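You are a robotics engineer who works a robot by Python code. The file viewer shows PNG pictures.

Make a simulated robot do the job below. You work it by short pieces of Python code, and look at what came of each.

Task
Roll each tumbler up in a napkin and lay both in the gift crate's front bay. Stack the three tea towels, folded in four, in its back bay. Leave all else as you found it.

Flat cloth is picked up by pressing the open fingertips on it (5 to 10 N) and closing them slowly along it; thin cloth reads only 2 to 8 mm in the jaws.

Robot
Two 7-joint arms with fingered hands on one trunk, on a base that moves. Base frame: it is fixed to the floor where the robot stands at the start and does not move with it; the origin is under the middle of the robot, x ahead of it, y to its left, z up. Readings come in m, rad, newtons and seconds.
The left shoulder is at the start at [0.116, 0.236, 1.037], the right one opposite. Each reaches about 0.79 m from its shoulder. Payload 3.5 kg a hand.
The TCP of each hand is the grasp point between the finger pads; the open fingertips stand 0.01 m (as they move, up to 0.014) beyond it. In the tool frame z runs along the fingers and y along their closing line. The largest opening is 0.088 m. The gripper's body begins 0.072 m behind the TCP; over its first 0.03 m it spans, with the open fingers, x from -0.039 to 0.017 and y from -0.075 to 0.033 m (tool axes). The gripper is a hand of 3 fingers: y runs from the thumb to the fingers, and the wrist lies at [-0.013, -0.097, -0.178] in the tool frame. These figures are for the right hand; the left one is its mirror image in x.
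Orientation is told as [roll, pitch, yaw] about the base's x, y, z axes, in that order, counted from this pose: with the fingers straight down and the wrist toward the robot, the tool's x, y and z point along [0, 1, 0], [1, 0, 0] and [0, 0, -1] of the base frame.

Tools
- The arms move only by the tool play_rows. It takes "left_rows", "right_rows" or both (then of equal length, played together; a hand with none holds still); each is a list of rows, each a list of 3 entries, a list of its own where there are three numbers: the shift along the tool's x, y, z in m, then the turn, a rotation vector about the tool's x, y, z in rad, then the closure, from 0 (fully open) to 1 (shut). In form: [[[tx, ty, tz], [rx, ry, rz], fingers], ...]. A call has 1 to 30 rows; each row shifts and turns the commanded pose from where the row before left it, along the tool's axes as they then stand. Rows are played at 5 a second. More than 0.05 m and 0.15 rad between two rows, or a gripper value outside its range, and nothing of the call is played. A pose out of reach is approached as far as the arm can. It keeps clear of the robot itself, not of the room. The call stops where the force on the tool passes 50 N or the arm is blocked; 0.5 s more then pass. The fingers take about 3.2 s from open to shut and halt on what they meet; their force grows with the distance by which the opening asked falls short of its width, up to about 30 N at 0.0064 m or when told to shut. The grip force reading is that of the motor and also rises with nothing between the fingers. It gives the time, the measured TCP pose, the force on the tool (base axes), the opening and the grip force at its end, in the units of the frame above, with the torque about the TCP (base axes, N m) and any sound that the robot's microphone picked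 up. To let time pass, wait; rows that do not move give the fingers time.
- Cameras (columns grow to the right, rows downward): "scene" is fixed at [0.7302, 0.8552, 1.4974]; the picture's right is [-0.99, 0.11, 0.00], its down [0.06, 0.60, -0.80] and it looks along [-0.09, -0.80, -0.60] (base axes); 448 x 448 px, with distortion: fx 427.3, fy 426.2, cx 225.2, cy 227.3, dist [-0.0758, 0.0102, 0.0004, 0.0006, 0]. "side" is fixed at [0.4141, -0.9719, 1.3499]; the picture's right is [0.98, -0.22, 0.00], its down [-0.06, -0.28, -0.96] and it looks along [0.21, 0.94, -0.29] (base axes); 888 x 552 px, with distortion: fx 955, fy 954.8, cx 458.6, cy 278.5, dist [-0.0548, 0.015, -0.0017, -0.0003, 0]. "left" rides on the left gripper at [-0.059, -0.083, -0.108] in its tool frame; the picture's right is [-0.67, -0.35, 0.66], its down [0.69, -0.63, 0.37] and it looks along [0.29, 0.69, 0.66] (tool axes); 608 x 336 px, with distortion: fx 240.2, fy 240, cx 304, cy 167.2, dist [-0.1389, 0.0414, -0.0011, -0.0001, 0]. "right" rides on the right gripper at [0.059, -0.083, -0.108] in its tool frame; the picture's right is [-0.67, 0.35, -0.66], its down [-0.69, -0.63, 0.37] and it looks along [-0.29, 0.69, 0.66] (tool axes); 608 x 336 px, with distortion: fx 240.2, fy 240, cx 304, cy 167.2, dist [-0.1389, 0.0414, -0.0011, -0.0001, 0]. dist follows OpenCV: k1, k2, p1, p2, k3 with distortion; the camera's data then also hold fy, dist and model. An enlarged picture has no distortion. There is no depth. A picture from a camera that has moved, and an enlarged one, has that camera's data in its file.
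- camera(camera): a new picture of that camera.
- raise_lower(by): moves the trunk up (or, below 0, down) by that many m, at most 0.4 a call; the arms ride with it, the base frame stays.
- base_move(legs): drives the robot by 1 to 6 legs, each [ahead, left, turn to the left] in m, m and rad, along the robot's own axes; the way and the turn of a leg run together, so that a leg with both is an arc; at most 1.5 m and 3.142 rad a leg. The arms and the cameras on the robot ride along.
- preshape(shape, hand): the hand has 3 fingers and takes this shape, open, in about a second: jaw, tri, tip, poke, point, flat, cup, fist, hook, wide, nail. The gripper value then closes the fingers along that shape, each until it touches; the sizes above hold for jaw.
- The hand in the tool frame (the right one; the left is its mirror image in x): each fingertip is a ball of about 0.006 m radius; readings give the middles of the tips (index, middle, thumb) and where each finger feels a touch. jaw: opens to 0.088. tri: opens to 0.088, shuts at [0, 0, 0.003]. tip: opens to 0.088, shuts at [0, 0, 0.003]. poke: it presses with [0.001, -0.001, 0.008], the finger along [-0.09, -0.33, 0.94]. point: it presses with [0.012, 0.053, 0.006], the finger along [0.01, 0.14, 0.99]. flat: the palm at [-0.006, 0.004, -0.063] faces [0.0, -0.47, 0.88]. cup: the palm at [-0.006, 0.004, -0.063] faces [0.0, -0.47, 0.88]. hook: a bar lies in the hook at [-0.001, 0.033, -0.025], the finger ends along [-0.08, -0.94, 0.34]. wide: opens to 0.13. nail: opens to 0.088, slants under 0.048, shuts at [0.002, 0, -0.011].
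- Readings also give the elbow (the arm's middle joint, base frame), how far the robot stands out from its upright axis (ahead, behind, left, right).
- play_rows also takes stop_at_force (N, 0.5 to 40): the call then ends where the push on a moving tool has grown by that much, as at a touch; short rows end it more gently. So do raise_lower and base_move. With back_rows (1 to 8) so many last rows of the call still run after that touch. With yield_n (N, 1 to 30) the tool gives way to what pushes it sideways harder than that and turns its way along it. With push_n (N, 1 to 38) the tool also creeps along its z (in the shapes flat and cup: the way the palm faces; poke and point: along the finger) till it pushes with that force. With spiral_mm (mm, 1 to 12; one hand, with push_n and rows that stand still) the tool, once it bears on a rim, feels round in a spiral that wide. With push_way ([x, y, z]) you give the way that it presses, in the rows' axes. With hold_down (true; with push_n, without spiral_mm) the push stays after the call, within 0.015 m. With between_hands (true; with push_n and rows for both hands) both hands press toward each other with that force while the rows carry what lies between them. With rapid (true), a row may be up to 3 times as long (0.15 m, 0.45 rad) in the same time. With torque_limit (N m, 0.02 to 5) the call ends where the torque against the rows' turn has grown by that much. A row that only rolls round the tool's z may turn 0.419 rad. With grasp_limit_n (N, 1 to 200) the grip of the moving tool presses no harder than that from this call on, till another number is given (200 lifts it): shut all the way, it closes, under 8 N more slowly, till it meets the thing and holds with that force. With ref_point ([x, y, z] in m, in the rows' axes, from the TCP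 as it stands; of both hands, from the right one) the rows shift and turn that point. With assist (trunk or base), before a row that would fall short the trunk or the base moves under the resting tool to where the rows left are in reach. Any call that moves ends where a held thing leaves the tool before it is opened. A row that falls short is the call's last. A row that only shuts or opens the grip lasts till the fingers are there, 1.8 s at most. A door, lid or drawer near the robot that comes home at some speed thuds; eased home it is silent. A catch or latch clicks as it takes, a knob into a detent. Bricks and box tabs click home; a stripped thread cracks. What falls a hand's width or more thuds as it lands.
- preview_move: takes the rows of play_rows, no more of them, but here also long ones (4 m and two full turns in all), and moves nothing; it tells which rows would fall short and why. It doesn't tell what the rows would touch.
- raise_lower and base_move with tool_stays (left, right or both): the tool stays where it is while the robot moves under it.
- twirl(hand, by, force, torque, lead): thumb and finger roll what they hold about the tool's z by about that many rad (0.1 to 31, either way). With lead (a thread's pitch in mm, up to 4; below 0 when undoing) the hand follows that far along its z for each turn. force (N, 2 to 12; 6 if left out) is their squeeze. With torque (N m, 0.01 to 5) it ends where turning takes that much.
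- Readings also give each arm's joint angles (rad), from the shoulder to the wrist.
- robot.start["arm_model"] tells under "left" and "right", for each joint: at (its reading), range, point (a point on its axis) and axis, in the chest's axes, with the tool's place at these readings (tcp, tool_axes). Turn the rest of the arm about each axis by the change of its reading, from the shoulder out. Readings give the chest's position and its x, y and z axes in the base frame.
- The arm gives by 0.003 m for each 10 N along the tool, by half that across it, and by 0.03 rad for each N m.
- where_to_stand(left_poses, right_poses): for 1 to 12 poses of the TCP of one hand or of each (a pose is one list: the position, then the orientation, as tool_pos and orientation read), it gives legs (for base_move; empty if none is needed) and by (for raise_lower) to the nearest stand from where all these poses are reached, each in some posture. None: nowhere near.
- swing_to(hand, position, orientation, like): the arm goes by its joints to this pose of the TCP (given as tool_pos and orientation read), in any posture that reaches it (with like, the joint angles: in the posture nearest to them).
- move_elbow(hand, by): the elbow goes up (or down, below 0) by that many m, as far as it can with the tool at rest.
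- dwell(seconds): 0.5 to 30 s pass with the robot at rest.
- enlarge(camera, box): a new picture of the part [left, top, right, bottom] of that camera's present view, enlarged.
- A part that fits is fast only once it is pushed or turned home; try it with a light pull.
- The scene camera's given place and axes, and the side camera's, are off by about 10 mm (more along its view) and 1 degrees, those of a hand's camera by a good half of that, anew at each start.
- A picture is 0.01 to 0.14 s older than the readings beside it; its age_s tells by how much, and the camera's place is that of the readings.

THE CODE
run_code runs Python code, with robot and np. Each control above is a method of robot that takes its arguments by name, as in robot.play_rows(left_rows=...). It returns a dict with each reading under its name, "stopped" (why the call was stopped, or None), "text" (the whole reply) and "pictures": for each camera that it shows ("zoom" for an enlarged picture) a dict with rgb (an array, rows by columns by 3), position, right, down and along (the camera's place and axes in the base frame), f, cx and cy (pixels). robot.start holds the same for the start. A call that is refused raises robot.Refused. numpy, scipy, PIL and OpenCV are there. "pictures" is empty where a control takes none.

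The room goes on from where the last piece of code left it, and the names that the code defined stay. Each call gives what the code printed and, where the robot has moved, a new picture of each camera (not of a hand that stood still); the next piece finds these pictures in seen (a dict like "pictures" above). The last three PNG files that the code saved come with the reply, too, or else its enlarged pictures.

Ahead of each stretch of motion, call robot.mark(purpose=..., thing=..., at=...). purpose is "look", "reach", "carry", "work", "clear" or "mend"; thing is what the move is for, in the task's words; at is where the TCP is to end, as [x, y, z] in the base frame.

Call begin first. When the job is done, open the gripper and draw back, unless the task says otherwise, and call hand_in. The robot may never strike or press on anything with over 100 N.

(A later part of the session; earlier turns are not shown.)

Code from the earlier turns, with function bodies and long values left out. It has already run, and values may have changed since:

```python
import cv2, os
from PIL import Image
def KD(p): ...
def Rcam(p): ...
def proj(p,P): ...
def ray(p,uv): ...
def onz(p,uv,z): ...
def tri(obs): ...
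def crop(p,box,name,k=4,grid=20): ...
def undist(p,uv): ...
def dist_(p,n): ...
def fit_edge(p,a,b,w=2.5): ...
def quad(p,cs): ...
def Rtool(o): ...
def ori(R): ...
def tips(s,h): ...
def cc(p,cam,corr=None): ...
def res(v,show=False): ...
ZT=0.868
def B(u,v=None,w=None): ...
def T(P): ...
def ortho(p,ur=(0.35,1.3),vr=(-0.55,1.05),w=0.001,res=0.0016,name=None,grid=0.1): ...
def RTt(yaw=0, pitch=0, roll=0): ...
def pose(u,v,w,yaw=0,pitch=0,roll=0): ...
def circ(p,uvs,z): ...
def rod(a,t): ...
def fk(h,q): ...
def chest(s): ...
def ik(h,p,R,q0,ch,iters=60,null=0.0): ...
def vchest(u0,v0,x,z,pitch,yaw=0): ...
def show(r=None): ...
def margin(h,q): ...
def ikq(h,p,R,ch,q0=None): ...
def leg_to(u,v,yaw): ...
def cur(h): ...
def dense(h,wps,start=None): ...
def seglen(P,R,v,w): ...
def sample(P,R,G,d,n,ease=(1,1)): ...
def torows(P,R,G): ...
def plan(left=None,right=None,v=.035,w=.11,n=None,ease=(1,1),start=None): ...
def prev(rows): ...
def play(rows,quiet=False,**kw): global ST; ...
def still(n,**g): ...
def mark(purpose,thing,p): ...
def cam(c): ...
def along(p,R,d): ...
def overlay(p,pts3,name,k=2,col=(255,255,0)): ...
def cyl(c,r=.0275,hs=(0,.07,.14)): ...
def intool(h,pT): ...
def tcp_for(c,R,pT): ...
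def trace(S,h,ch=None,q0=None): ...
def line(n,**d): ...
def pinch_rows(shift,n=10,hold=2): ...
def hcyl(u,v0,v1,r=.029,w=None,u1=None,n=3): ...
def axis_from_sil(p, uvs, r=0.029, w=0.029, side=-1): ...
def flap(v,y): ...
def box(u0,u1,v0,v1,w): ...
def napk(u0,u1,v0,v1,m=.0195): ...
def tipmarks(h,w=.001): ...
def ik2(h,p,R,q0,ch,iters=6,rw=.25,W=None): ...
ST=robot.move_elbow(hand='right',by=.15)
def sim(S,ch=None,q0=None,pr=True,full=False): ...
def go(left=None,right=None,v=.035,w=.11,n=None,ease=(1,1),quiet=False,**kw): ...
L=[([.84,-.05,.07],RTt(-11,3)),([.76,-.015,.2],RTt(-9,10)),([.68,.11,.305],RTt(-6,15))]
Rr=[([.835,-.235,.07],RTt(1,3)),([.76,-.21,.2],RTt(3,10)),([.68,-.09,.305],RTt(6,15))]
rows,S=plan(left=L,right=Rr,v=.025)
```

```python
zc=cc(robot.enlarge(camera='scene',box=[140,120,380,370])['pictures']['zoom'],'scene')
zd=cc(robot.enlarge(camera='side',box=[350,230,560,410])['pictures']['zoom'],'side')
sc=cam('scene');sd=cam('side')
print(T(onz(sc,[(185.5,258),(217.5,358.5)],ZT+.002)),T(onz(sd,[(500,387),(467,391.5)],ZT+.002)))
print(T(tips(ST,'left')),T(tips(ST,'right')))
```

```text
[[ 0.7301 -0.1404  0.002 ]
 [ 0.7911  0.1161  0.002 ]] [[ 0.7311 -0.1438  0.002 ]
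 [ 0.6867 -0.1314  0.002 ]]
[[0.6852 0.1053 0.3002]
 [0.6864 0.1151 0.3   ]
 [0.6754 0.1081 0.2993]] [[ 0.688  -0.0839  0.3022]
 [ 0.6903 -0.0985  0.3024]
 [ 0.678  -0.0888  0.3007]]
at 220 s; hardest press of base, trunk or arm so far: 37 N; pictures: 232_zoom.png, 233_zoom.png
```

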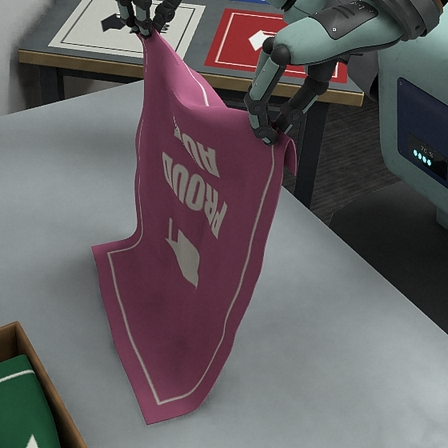

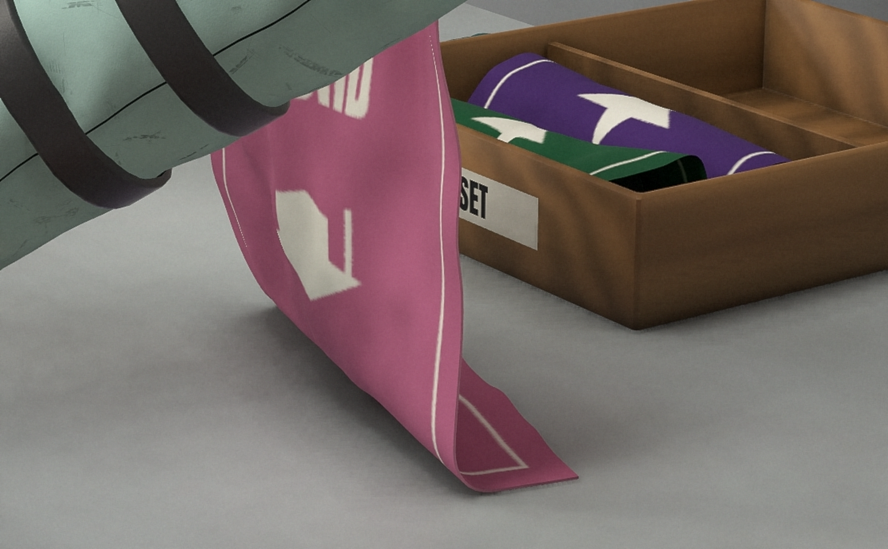

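```python
VW=.01;SEP=.216
def both(u,w,pt,yaw=6,vw=None,sep=None,du=0.):
    vw=VW if vw is None else vw; sep=SEP if sep is None else sep
    return ([u+du,vw+sep/2,w],RTt(-yaw,pt)),([u-du,vw-sep/2,w],RTt(yaw,pt))
def two(*ps): return [p[0] for p in ps],[p[1] for p in ps]
L,Rr=two(both(.63,.36,15),both(.605,.385,15))
rows,S=plan(left=L,right=Rr,v=.02);q1=sim(S);prev(rows)
if sim.ok:
    mark('work','lay out the pink tea towel',Rr[-1][0]); play(rows)
zc=cc(robot.enlarge(camera='scene',box=[170,100,420,350])['pictures']['zoom'],'scene')
zd=cc(robot.enlarge(camera='side',box=[280,230,520,410])['pictures']['zoom'],'side')
```

```text
left ok n 8 err 0.000 margin 0.36 min|j6| 2.26 low elbow [0.54 0.39 0.32] q [ 2.5   1.11 -0.93  1.89  2.5  -2.38  2.15]
right ok n 8 err 0.000 margin 0.38 min|j6| 2.00 low elbow [ 0.5  -0.38  0.34] q [ 2.58  1.27 -1.07  1.92  2.46 -2.2   1.95]
preview: every row is in reach
left fingertips at the last pose, as now bent (base frame): [[0.518, 0.34, 1.252], [0.515, 0.349, 1.252], [0.508, 0.34, 1.25]]
right fingertips at the last pose, as now bent (base frame): [[0.599, 0.152, 1.252], [0.607, 0.14, 1.252], [0.592, 0.143, 1.251]]
t 225.6 stopped: None
left T [0.6045 0.1177 0.3839] z [ 0.26 -0.03 -0.97] y [ 0.96 -0.1   0.26] F [-0.9 -0.7 -1.2] w 0.002 ff 30.1 q [ 2.51  1.11 -0.94  1.89  2.5  -2.38  2.15] elb [0.49 0.39 0.39]
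right T [ 0.6051 -0.0981  0.385 ] z [ 0.25  0.03 -0.97] y [0.96 0.1  0.26] F [1.  0.6 1. ] w 0.0035 ff 29.7 q [ 2.59  1.27 -1.08  1.92  2.46 -2.19  1.94] elb [ 0.45 -0.37  0.39]
base [0.1917 0.0285] -0.1 chest [0.2477 0.0278 0.1732] pitch 16.3 [-0.128, 0.327]
left joints allow a turn about the tool's z of : [1.571, -0.698]
right joints allow a turn about the tool's z of : [0.698, -1.396]
hardest press of base, trunk or arm so far : 37 N
stops so far : 1
at 226 s; hardest press of base, trunk or arm so far: 37 N; pictures: scene, right, left, side, 238_zoom.png, 239_zoom.png
```

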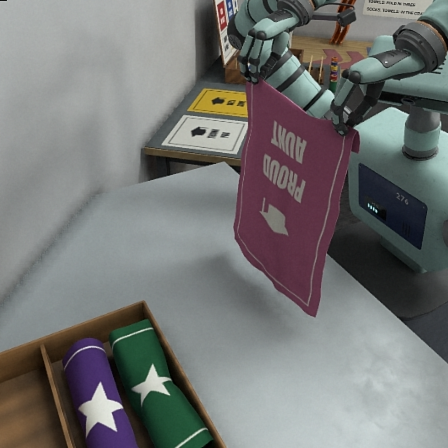

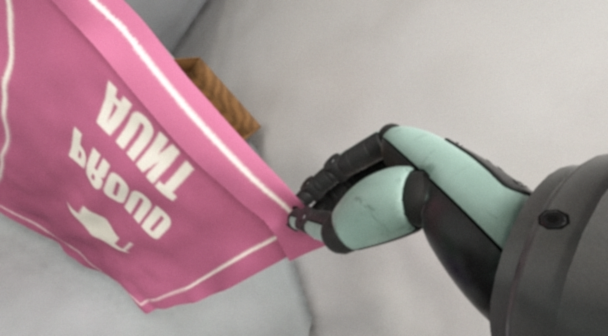

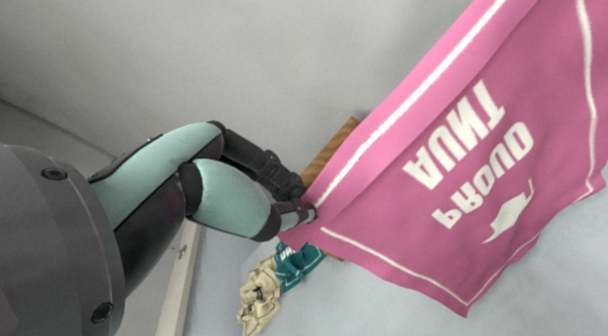

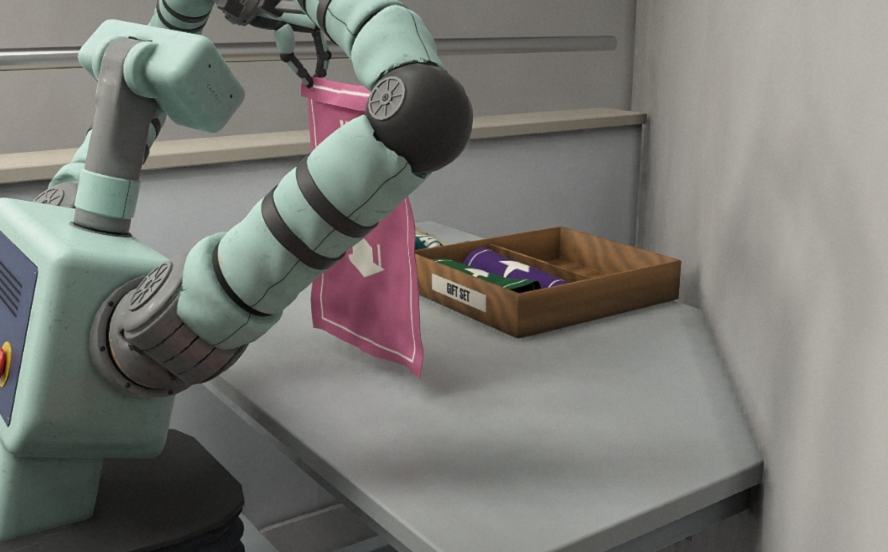

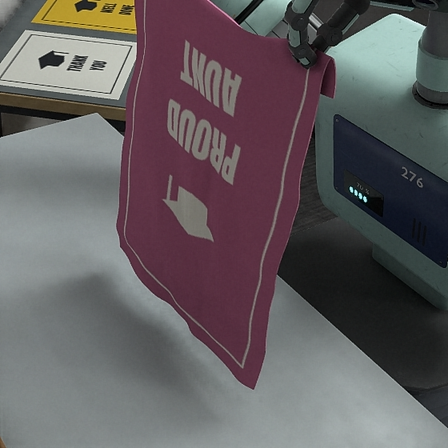

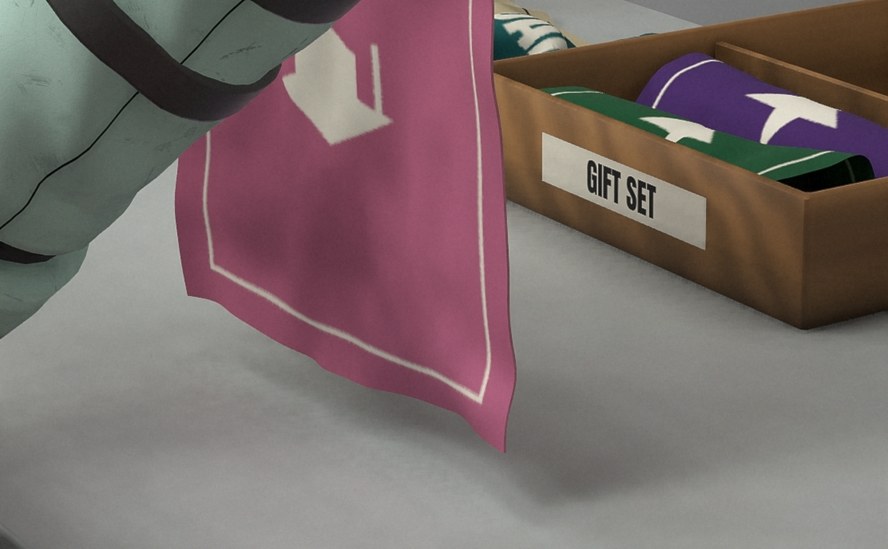

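```python
print(T(tri([(zc,np.array([253.,389])),(zd,np.array([188.,294]))])[0]),T(tri([(zc,np.array([121.,250])),(zd,np.array([505.,453]))])[0]))
zc=cc(robot.enlarge(camera='scene',box=[170,100,420,350])['pictures']['zoom'],'scene')
zd=cc(robot.enlarge(camera='side',box=[280,230,520,410])['pictures']['zoom'],'side')
```

```text
[0.6099 0.1398 0.0285] [ 0.6198 -0.1149  0.0296]
at 230 s; hardest press of base, trunk or arm so far: 37 N; pictures: 241_zoom.png, 242_zoom.png
```

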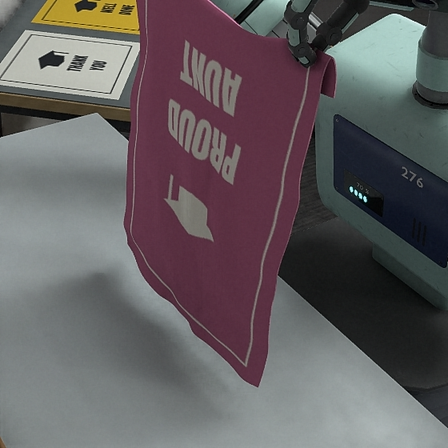

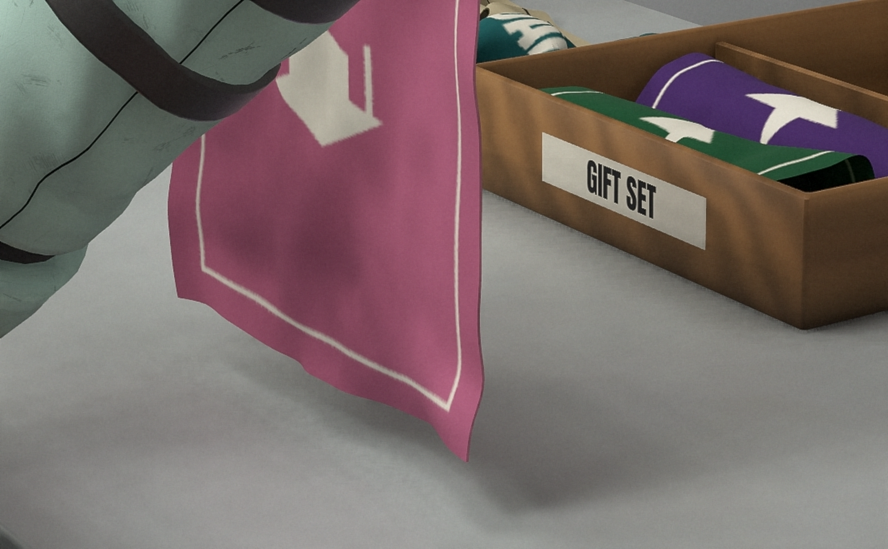

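```python
L,Rr=two(both(.612,.364,15),both(.642,.343,14),both(.705,.287,11),both(.832,.165,3))
rows,S=plan(left=L,right=Rr,v=.02);q1=sim(S);prev(rows)
if sim.ok:
    mark('work','lay out the pink tea towel',Rr[-1][0]); play(rows)
sc=cam('scene');ortho(sc,ur=(.5,.9),vr=(-.2,.25),res=.0006,grid=.05,name='a.png')
ortho(cam('side'),ur=(.5,.9),vr=(-.2,.25),res=.0006,grid=.05,name='b.png');
```

```text
left ok n 18 err 0.000 margin 0.36 min|j6| 2.04 low elbow [0.59 0.36 0.2 ] q [ 1.74  0.78 -0.75  1.54  1.68 -2.04  1.54]
right ok n 18 err 0.000 margin 0.38 min|j6| 1.73 low elbow [ 0.57 -0.35  0.25] q [ 1.89  1.   -1.06  1.58  1.76 -1.73  1.43]
preview: every row is in reach
left fingertips at the last pose, as now bent (base frame): [[0.728, 0.428, 1.033], [0.726, 0.438, 1.033], [0.718, 0.428, 1.033]]
right fingertips at the last pose, as now bent (base frame): [[0.81, 0.24, 1.032], [0.818, 0.227, 1.032], [0.802, 0.232, 1.033]]
t 237.7 stopped: None
left T [0.8325 0.1175 0.1667] z [ 0.06 -0.01 -1.  ] y [ 0.99 -0.11  0.06] F [-2.4  0.4  1. ] w 0.002 ff 30.0 q [ 1.74  0.78 -0.75  1.55  1.67 -2.04  1.54] elb [0.59 0.36 0.2 ]
right T [ 0.8323 -0.0985  0.1659] z [ 0.06  0.   -1.  ] y [0.99 0.1  0.06] F [-0.3 -0.5  1. ] w 0.0032 ff 30.0 q [ 1.88  1.   -1.05  1.6   1.75 -1.73  1.44] elb [ 0.57 -0.35  0.25]
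base [0.1917 0.0285] -0.1 chest [0.2487 0.0279 0.1737] pitch 16.3 [-0.128, 0.327]
left joints allow a turn about the tool's z of : [1.745, -1.571]
right joints allow a turn about the tool's z of : [1.571, -1.745]
hardest press of base, trunk or arm so far : 37 N
stops so far : 1
at 238 s; hardest press of base, trunk or arm so far: 37 N; pictures: scene, right, left, side, a.png, b.png
```

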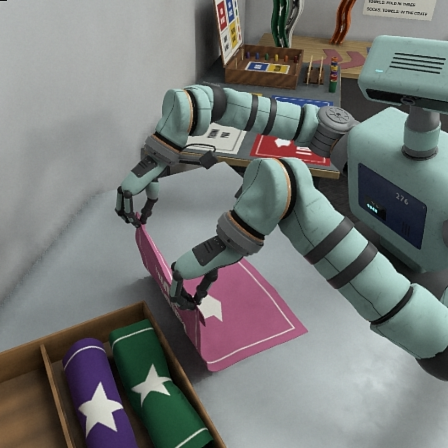

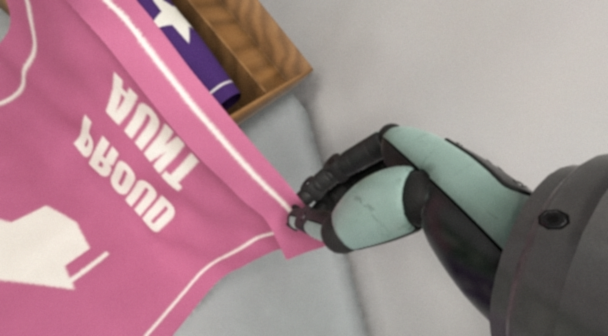

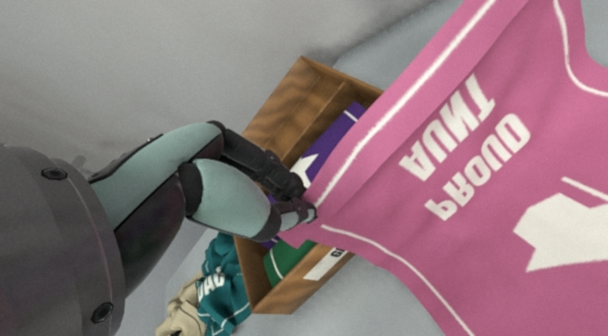

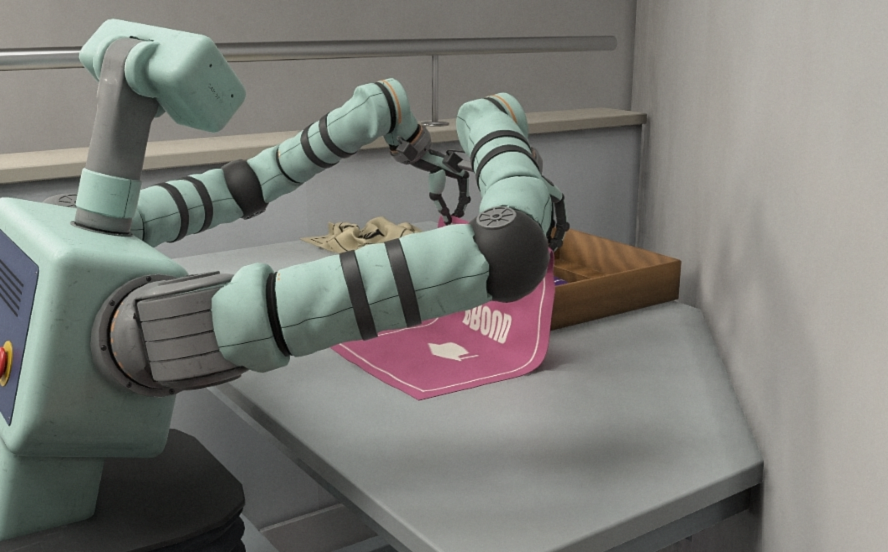

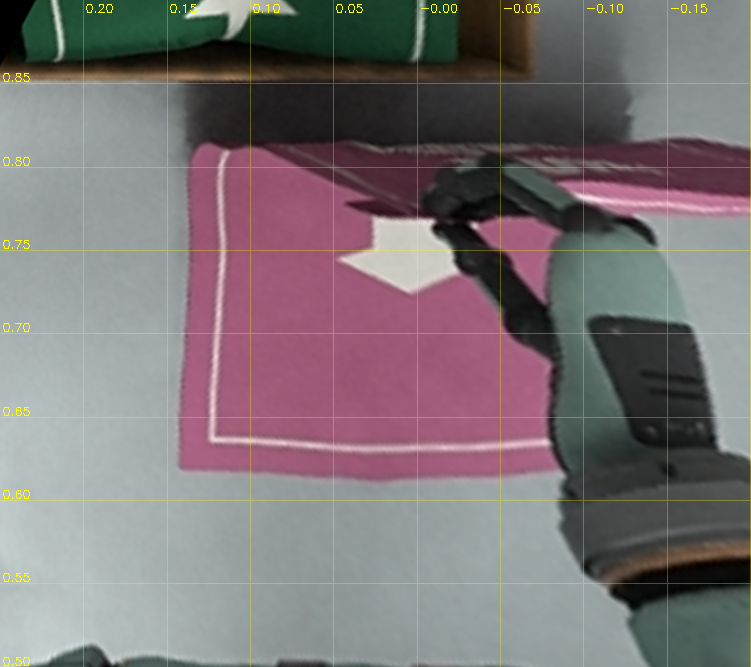

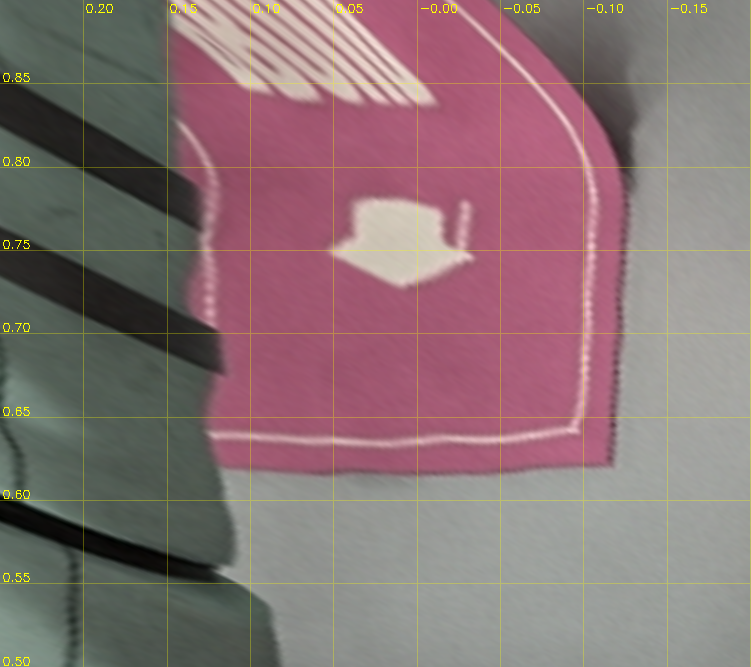

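```python
VW=.0115;SEP=.214
L,Rr=two(both(.802,.148,2,5),both(.742,.088,1,4,du=.002),both(.692,.038,0,3,du=.003),both(.671,.024,0,3,du=.003))
rows,S=plan(left=L,right=Rr,v=.016);q1=sim(S);prev(rows)
if sim.ok:
    mark('work','fold the pink tea towel in half',Rr[-1][0]); play(rows)
zc=cc(robot.enlarge(camera='scene',box=[150,220,340,390])['pictures']['zoom'],'scene')
zd=cc(robot.enlarge(camera='side',box=[320,300,560,420])['pictures']['zoom'],'side')
```

```text
left ok n 16 err 0.000 margin 0.23 min|j6| 2.04 low elbow [0.57 0.42 0.15] q [ 1.52  0.96 -0.97  2.29  1.69 -2.14  2.22]
right ok n 16 err 0.000 margin 0.15 min|j6| 1.73 low elbow [ 0.54 -0.4   0.22] q [ 1.71  1.18 -1.22  2.36  1.6  -1.8   2.12]
preview: every row is in reach
left fingertips at the last pose, as now bent (base frame): [[0.582, 0.368, 0.89], [0.578, 0.377, 0.89], [0.572, 0.367, 0.891]]
right fingertips at the last pose, as now bent (base frame): [[0.657, 0.178, 0.89], [0.663, 0.166, 0.891], [0.649, 0.171, 0.892]]
t 245.7 stopped: None
left T [0.6743 0.1189 0.0245] z [-0.  0. -1.] y [ 1.   -0.06 -0.  ] F [ 0.2 -0.7  3.3] w 0.002 ff 29.7 q [ 1.52  0.96 -0.98  2.28  1.68 -2.12  2.21] elb [0.57 0.42 0.16]
right T [ 0.6679 -0.0959  0.0251] z [-0. -0. -1.] y [ 1.    0.05 -0.  ] F [ 1.4 -0.8  0.5] w 0.0032 ff 30.2 q [ 1.71  1.18 -1.23  2.36  1.61 -1.8   2.12] elb [ 0.54 -0.4   0.22]
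base [0.1917 0.0285] -0.1 chest [0.248  0.0278 0.174 ] pitch 16.3 [-0.128, 0.327]
left joints allow a turn about the tool's z of : [2.443, -1.571]
right joints allow a turn about the tool's z of : [1.571, -2.443]
hardest press of base, trunk or arm so far : 37 N
stops so far : 1
at 246 s; hardest press of base, trunk or arm so far: 37 N; pictures: scene, right, left, side, 250_zoom.png, 251_zoom.png
```

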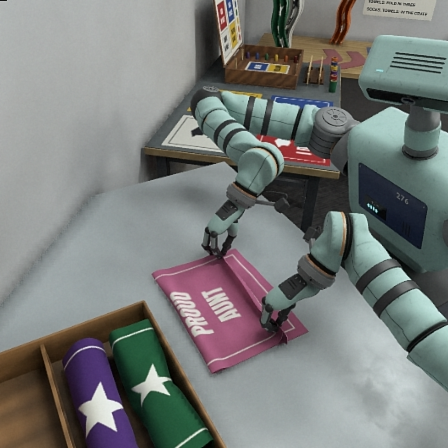

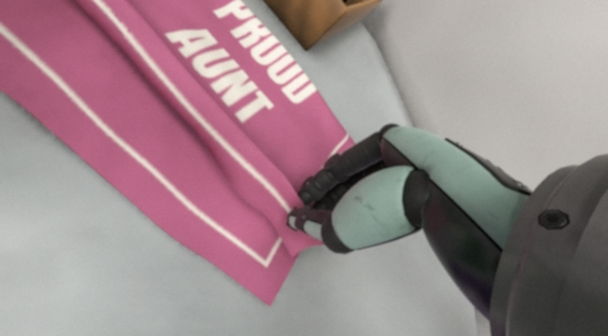

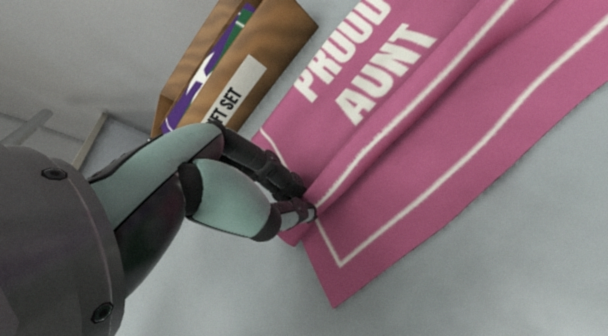

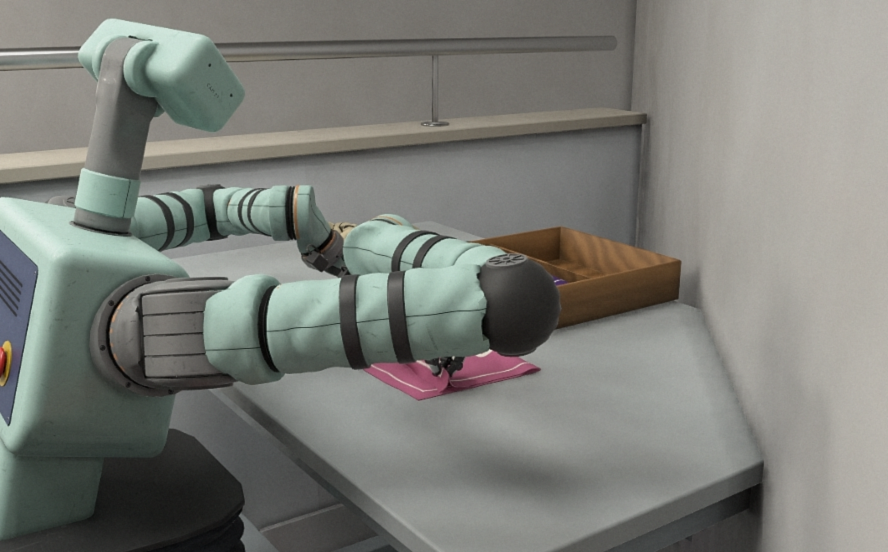

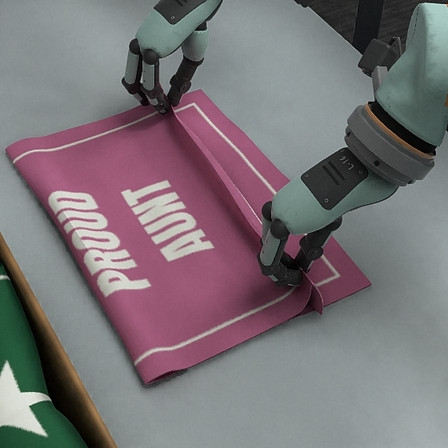

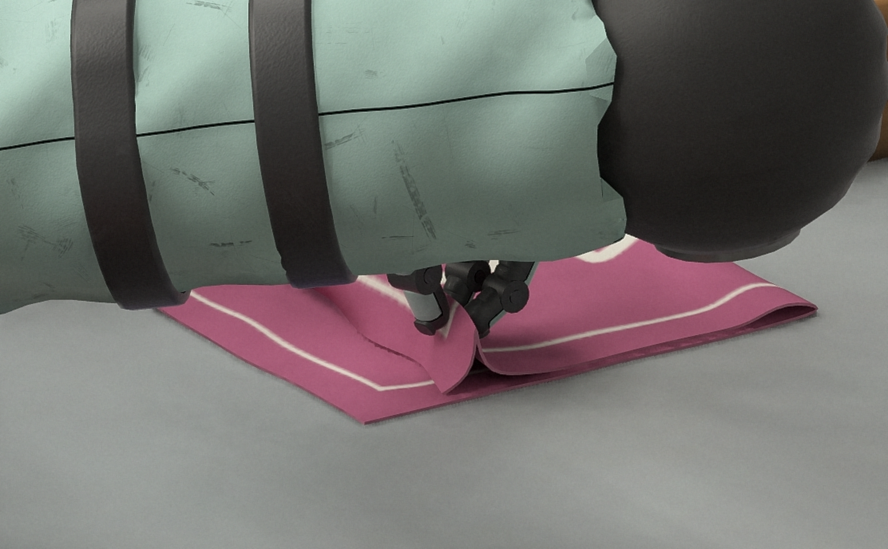

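```python
print(T(onz(zd,[(817,314),(365,423)],ZT+.002)),T(onz(zc,[(146,384),(372,284),(7,152),(200,89)],ZT+.002)))
mark('work','smooth the pink tea towel',[.648,-.096,.012])
L,Rr=two(both(.670,.0128,.5,3,du=.003))
rows,S=plan(left=L,right=Rr,n=4,ease=(0,1));sim(S);play(rows,quiet=True)
def unpinch_rows(hs,g1=.52,back=.021,n=9):
    rows={}
    for h in hs:
        R=cur(h)[1]; y=R[:,1]*[1,1,0]; y/=np.linalg.norm(y)
        rows[h]=[[[0,0,0],[0,0,0],.95]]+[[(-R.T@y*back/n).tolist(),[0,0,0],float(g)] for g in np.linspace(.95,g1,n+1)[1:]]+[[[0,0,0],[0,0,0],g1]]
    return rows
play(unpinch_rows(['left','right']),push_n=4)
zc=cc(robot.enlarge(camera='scene',box=[150,220,340,390])['pictures']['zoom'],'scene')
zd=cc(robot.enlarge(camera='side',box=[320,300,560,420])['pictures']['zoom'],'side')
```

```text
[[ 0.8125 -0.1303  0.002 ]
 [ 0.6196 -0.1195  0.002 ]] [[ 0.8132  0.1377  0.002 ]
 [ 0.6185  0.1441  0.002 ]
 [ 0.813  -0.1244  0.002 ]
 [ 0.6194 -0.1182  0.002 ]]
left ok n 4 err 0.000 margin 0.22 min|j6| 2.12 low elbow [0.56 0.42 0.15] q [ 1.49  0.95 -1.    2.3   1.64 -2.12  2.22]
right ok n 4 err 0.000 margin 0.14 min|j6| 1.79 low elbow [ 0.54 -0.4   0.21] q [ 1.68  1.17 -1.24  2.37  1.55 -1.79  2.13]
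t 250.2 stopped: None
left T [0.6519 0.1198 0.0128] z [ 0.01  0.   -1.  ] y [ 1.   -0.05  0.01] F [1.1 0.7 5.4] w 0.0447 ff 0.0 q [ 1.51  0.96 -1.02  2.37  1.68 -2.17  2.32] elb [0.56 0.42 0.15]
right T [ 0.647  -0.0966  0.0114] z [ 0.01  0.   -1.  ] y [1.   0.05 0.01] F [1.7 0.8 4.8] w 0.0449 ff 0.0 q [ 1.69  1.18 -1.25  2.44  1.56 -1.83  2.21] elb [ 0.54 -0.4   0.21]
base [0.1917 0.0285] -0.1 chest [0.2476 0.0279 0.1731] pitch 16.3 [-0.128, 0.327]
left joints allow a turn about the tool's z of : [2.618, -0.524]
right joints allow a turn about the tool's z of : [0.524, -2.443]
hardest press of base, trunk or arm so far : 37 N
stops so far : 1
at 250 s; hardest press of base, trunk or arm so far: 37 N; pictures: scene, right, left, side, 255_zoom.png, 256_zoom.png
```

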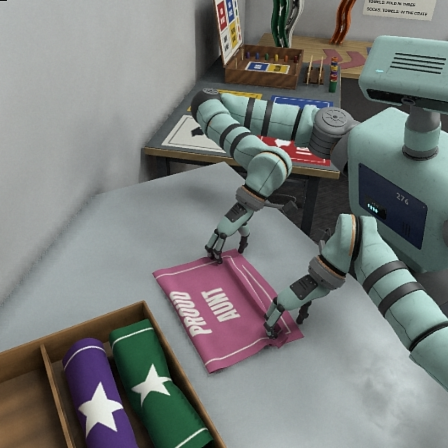

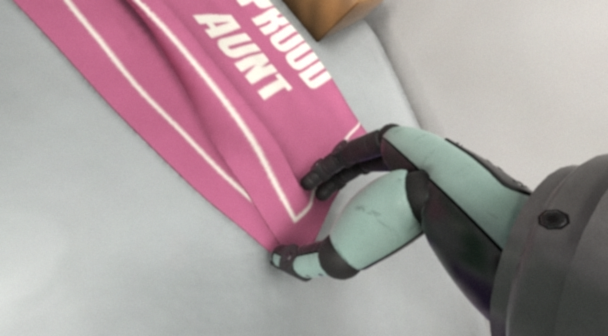

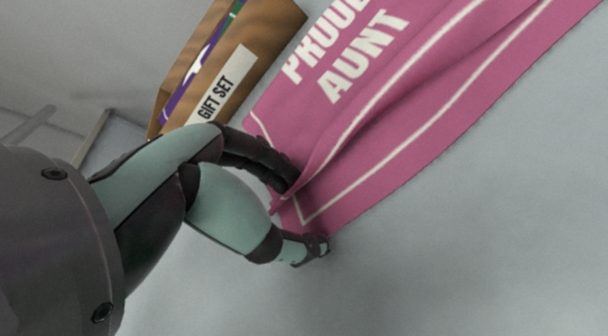

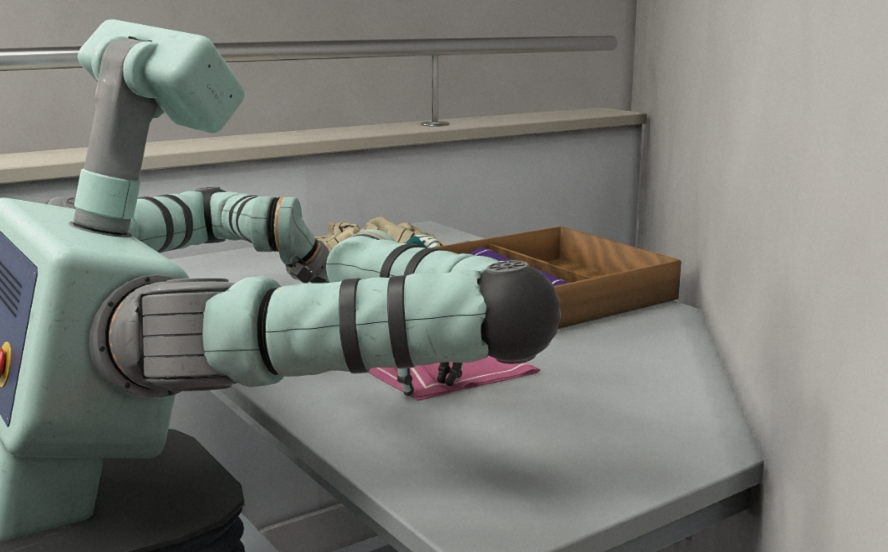

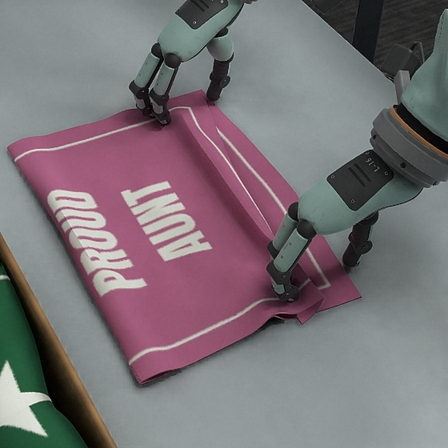

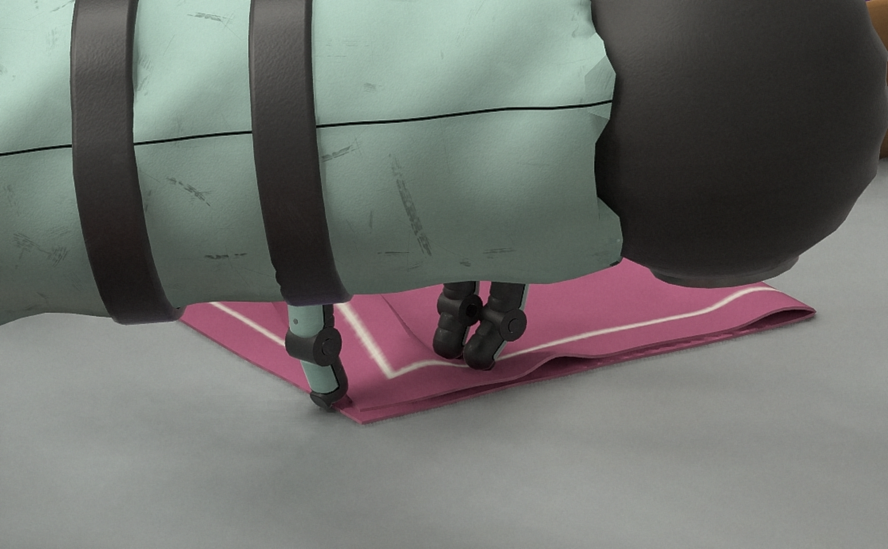

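```python
zl=cc(robot.enlarge(camera='left',box=[230,90,480,290])['pictures']['zoom'],'left')
zc=cc(robot.enlarge(camera='scene',box=[240,285,315,360])['pictures']['zoom'],'scene')
ortho(cam('right'),ur=(.58,.84),vr=(-.16,.18),w=.003,res=.0004,grid=.02,name='a.png')
Image.fromarray(zl['rgb']).save('b.png');Image.fromarray(cv2.resize(zc['rgb'],None,fx=2,fy=2,interpolation=cv2.INTER_CUBIC)).save('c.png')
print(T(tips(ST,'left')),T(tips(ST,'right')))
```

```text
[[0.6793 0.1128 0.0098]
 [0.6835 0.1276 0.0092]
 [0.6235 0.1211 0.0096]] [[ 0.6752 -0.0902  0.0085]
 [ 0.6776 -0.1039  0.0085]
 [ 0.6179 -0.0977  0.0095]]
at 250 s; hardest press of base, trunk or arm so far: 37 N; pictures: a.png, b.png, c.png
```

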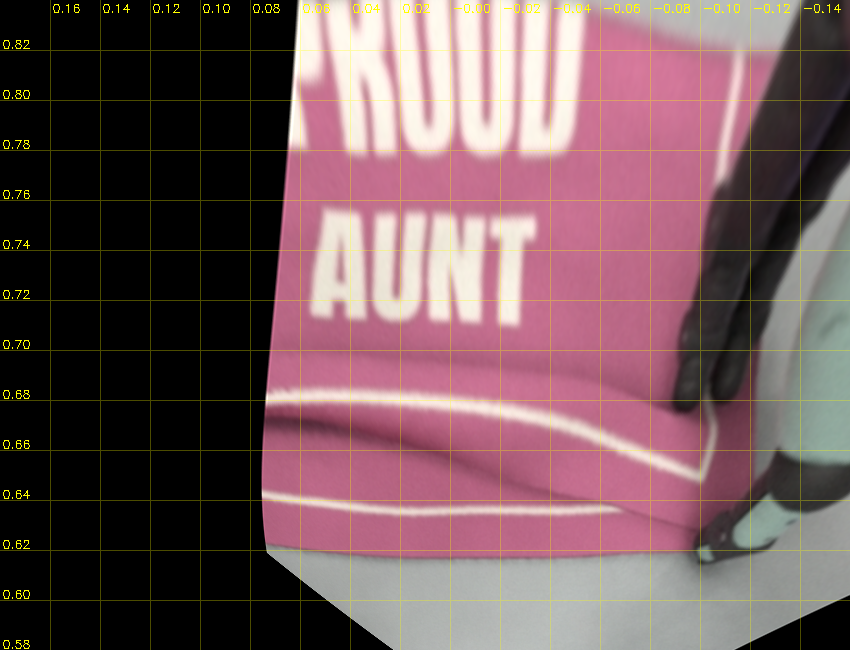

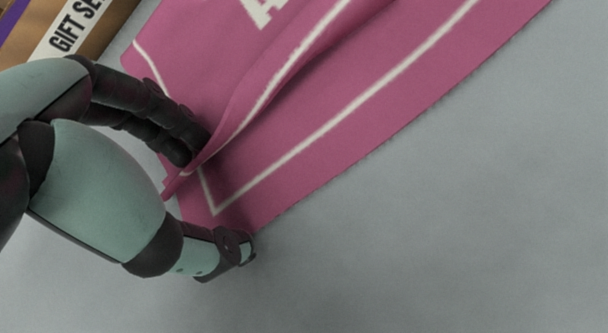

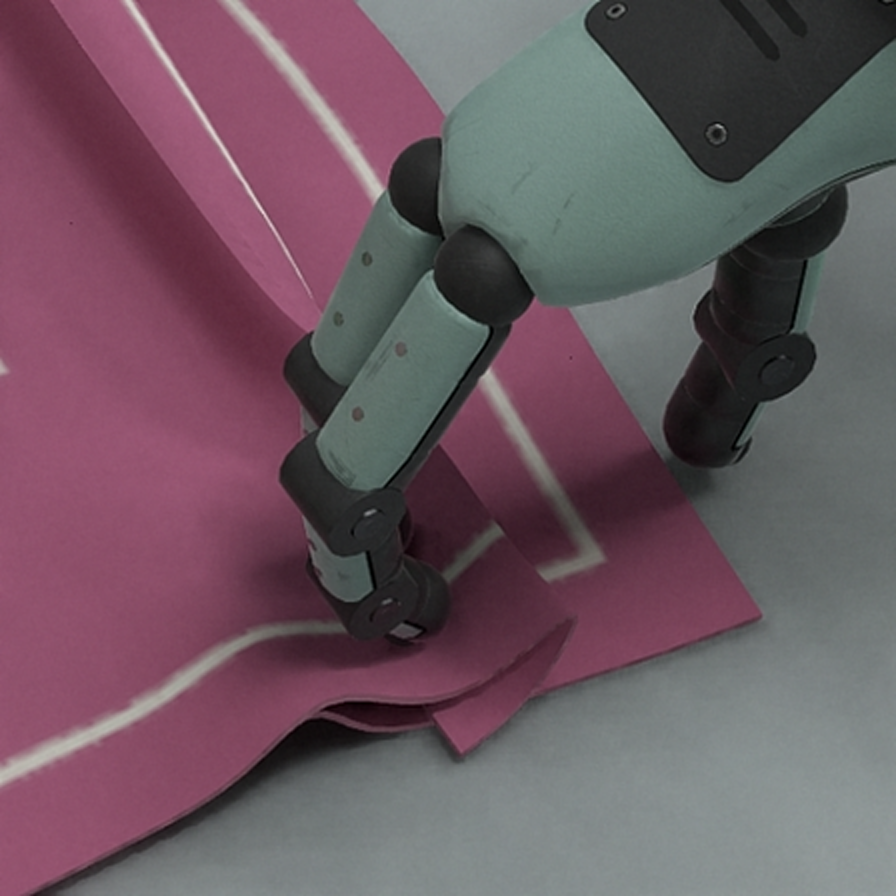

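```python
mark('mend','pink tea towel hem',[.675,.119,.04])
p=T(ST['left_tool_pos'])
L=[(p+[0,0,.0012],RTt(-3,-2.5),.52),(p+[.011,-.0005,.0004],RTt(-3,-2.5),.76),(p+[.022,-.001,-.0004],RTt(-3,-2.5),1.)]
P,R,G=dense('left',L); Pt,Rr_,Gg=sample(P,R,G,np.array([2.,5,5]),12,(0,0)); rows={'left':torows(Pt,Rr_,Gg)+[[[0,0,0],[0,0,0],1.]]*2}
play(rows);print(ST['left_fingertips'])
zl=cc(robot.enlarge(camera='left',box=[230,90,480,290])['pictures']['zoom'],'left')
zc=cc(robot.enlarge(camera='scene',box=[240,285,315,360])['pictures']['zoom'],'scene')
```

```text
t 254.1 stopped: None
left T [0.6735 0.1183 0.013 ] z [-0.04 -0.   -1.  ] y [ 1.   -0.05 -0.04] F [-2.8 -0.   4.1] w 0.0 ff 30.0 q [ 1.5   0.95 -0.98  2.26  1.69 -2.11  2.18] elb [0.56 0.42 0.15]
right T [ 0.6468 -0.0967  0.0113] z [ 0.01  0.   -1.  ] y [1.   0.05 0.01] F [0.5 0.3 4. ] w 0.0429 ff 0.0 q [ 1.69  1.18 -1.25  2.44  1.56 -1.83  2.21] elb [ 0.54 -0.4   0.21]
base [0.1917 0.0285] -0.1 chest [0.2475 0.0278 0.173 ] pitch 16.3 [-0.127, 0.327]
left_mean force : [-2.63, -1.19, 4.89]
right_mean force : [1.05, -0.31, 4.52]
left joints allow a turn about the tool's z of : [2.443, -1.571]
hardest press of base, trunk or arm so far : 37 N
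stops so far : 1
[[-0.005, 0.0009, 0.003], [0.0088, 0.0018, 0.0036], [-0.0008, -0.0102, 0.004]]
at 254 s; hardest press of base, trunk or arm so far: 37 N; pictures: scene, left, side, 262_zoom.png, 263_zoom.png
```

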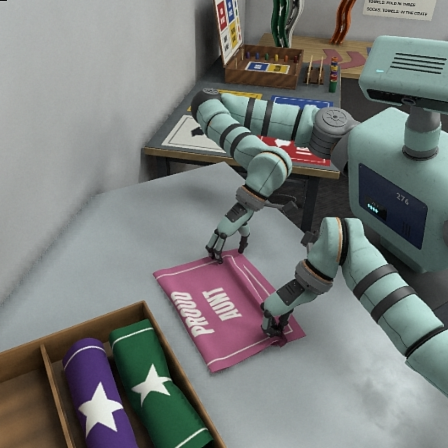

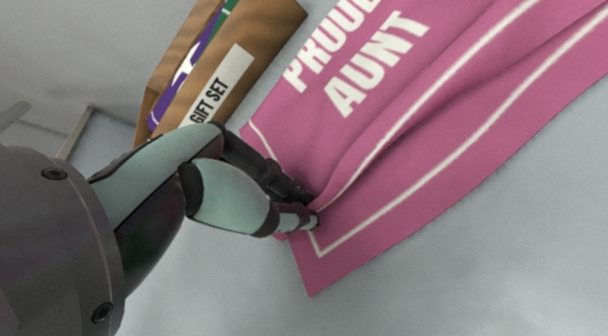

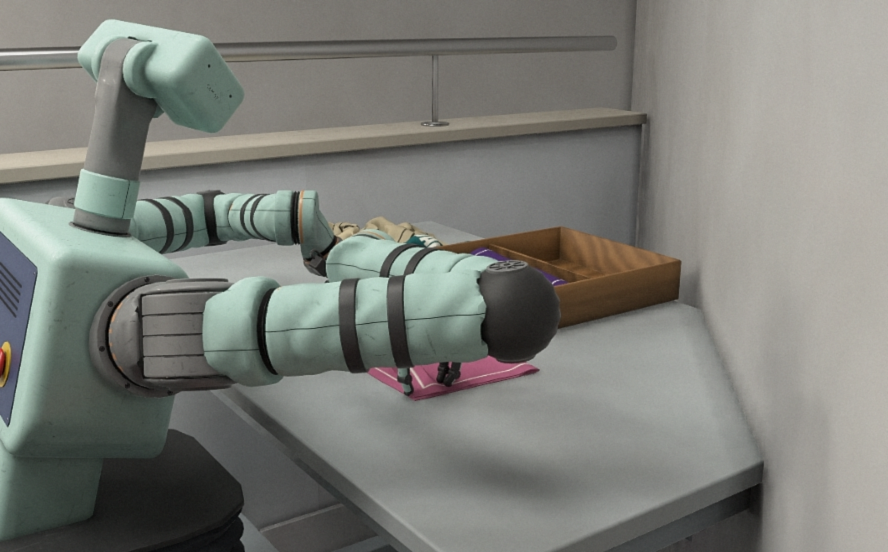

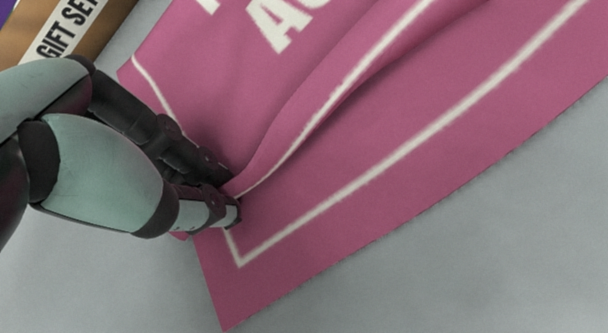

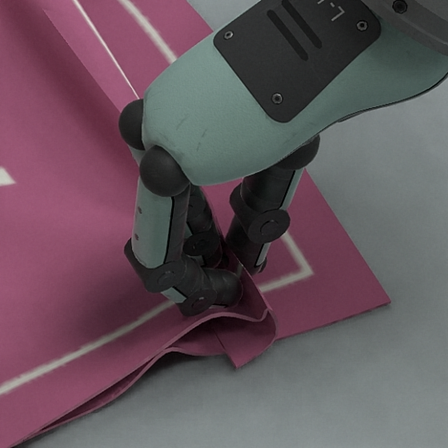

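```python
go(left=[([.674,.118,.03],RTt(-3,-12)),([.675,.118,.04],RTt(-3,-30))],v=.012,w=.09)
zl=cc(robot.enlarge(camera='left',box=[230,90,480,290])['pictures']['zoom'],'left')
zc=cc(robot.enlarge(camera='scene',box=[235,280,315,360])['pictures']['zoom'],'scene')
```

```text
left ok n 8 err 0.000 margin 0.25 min|j6| 2.11 low elbow [0.56 0.42 0.15] q [ 1.67  0.9  -1.01  1.85  2.27 -2.16  1.99]
t 256.3 stopped: None
left T [0.6753 0.1173 0.0378] z [-0.5   0.03 -0.87] y [ 0.86 -0.04 -0.5 ] F [-2.3  0.9  0.5] w 0.0 ff 29.8 q [ 1.66  0.9  -1.01  1.86  2.26 -2.15  2.  ] elb [0.58 0.39 0.18]
right T [ 0.6466 -0.0971  0.0114] z [ 0.01  0.   -1.  ] y [1.   0.05 0.01] F [-0.1 -1.   4.1] w 0.0432 ff 0.2 q [ 1.7   1.18 -1.26  2.45  1.56 -1.83  2.22] elb [ 0.54 -0.4   0.21]
base [0.1917 0.0285] -0.1 chest [0.2482 0.0276 0.1732] pitch 16.3 [-0.127, 0.327]
left joints allow a turn about the tool's z of : [1.745, -1.047]
hardest press of base, trunk or arm so far : 37 N
stops so far : 1
at 256 s; hardest press of base, trunk or arm so far: 37 N; pictures: scene, left, side, 266_zoom.png, 267_zoom.png
```

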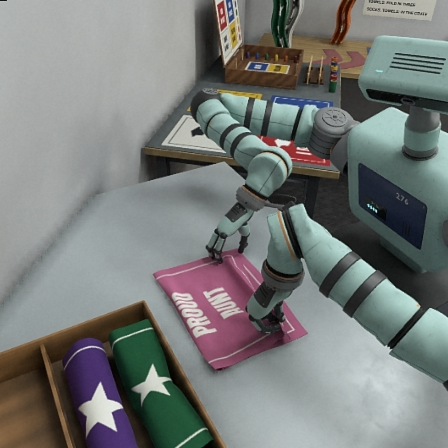

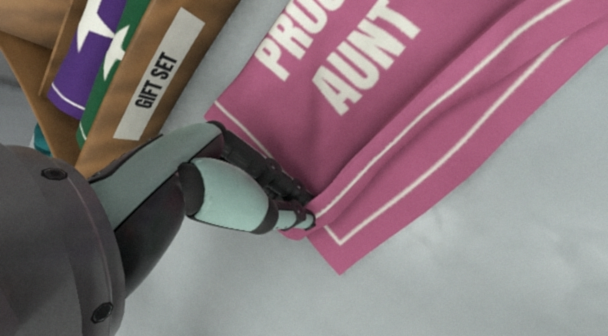

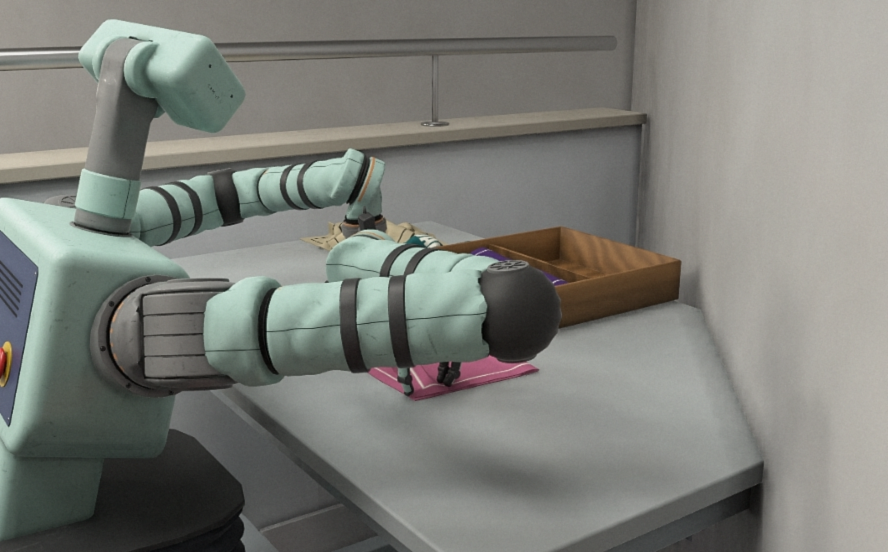

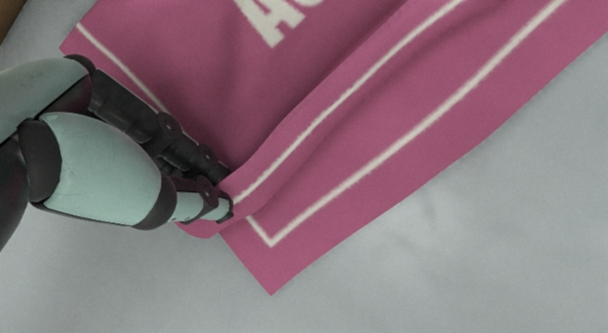

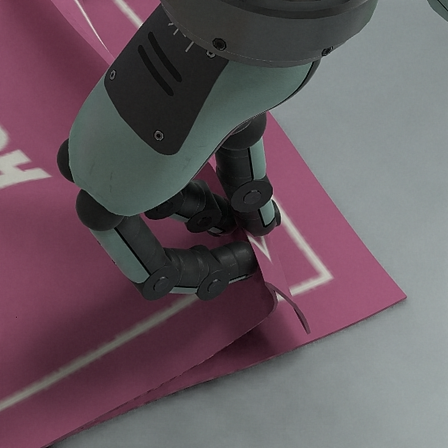

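```python
go(left=[([.671,.118,.026],RTt(-3,-30)),([.673,.118,.0165],RTt(-3,-24)),([.670,.118,.0135],RTt(-3,0))],v=.008,w=.09)
zl=cc(robot.enlarge(camera='left',box=[230,90,480,290])['pictures']['zoom'],'left')
zc=cc(robot.enlarge(camera='scene',box=[235,280,315,360])['pictures']['zoom'],'scene')
```

```text
left ok n 10 err 0.000 margin 0.21 min|j6| 2.09 low elbow [0.56 0.42 0.15] q [ 1.5   0.96 -1.    2.3   1.66 -2.12  2.23]
t 258.6 stopped: None
left T [0.6691 0.119  0.0147] z [ 0. -0. -1.] y [ 1.   -0.06  0.  ] F [-2.   0.1  4.4] w 0.0 ff 30.1 q [ 1.5   0.96 -1.    2.31  1.65 -2.12  2.22] elb [0.56 0.42 0.15]
right T [ 0.6466 -0.0965  0.0113] z [ 0.01  0.   -1.  ] y [1.   0.05 0.01] F [0.2 0.4 5. ] w 0.0432 ff 0.0 q [ 1.7   1.18 -1.25  2.45  1.56 -1.83  2.22] elb [ 0.54 -0.4   0.21]
base [0.1917 0.0285] -0.1 chest [0.2478 0.028  0.1728] pitch 16.3 [-0.127, 0.327]
left joints allow a turn about the tool's z of : [2.443, -0.524]
hardest press of base, trunk or arm so far : 37 N
stops so far : 1
at 259 s; hardest press of base, trunk or arm so far: 37 N; pictures: scene, left, side, 270_zoom.png, 271_zoom.png
```

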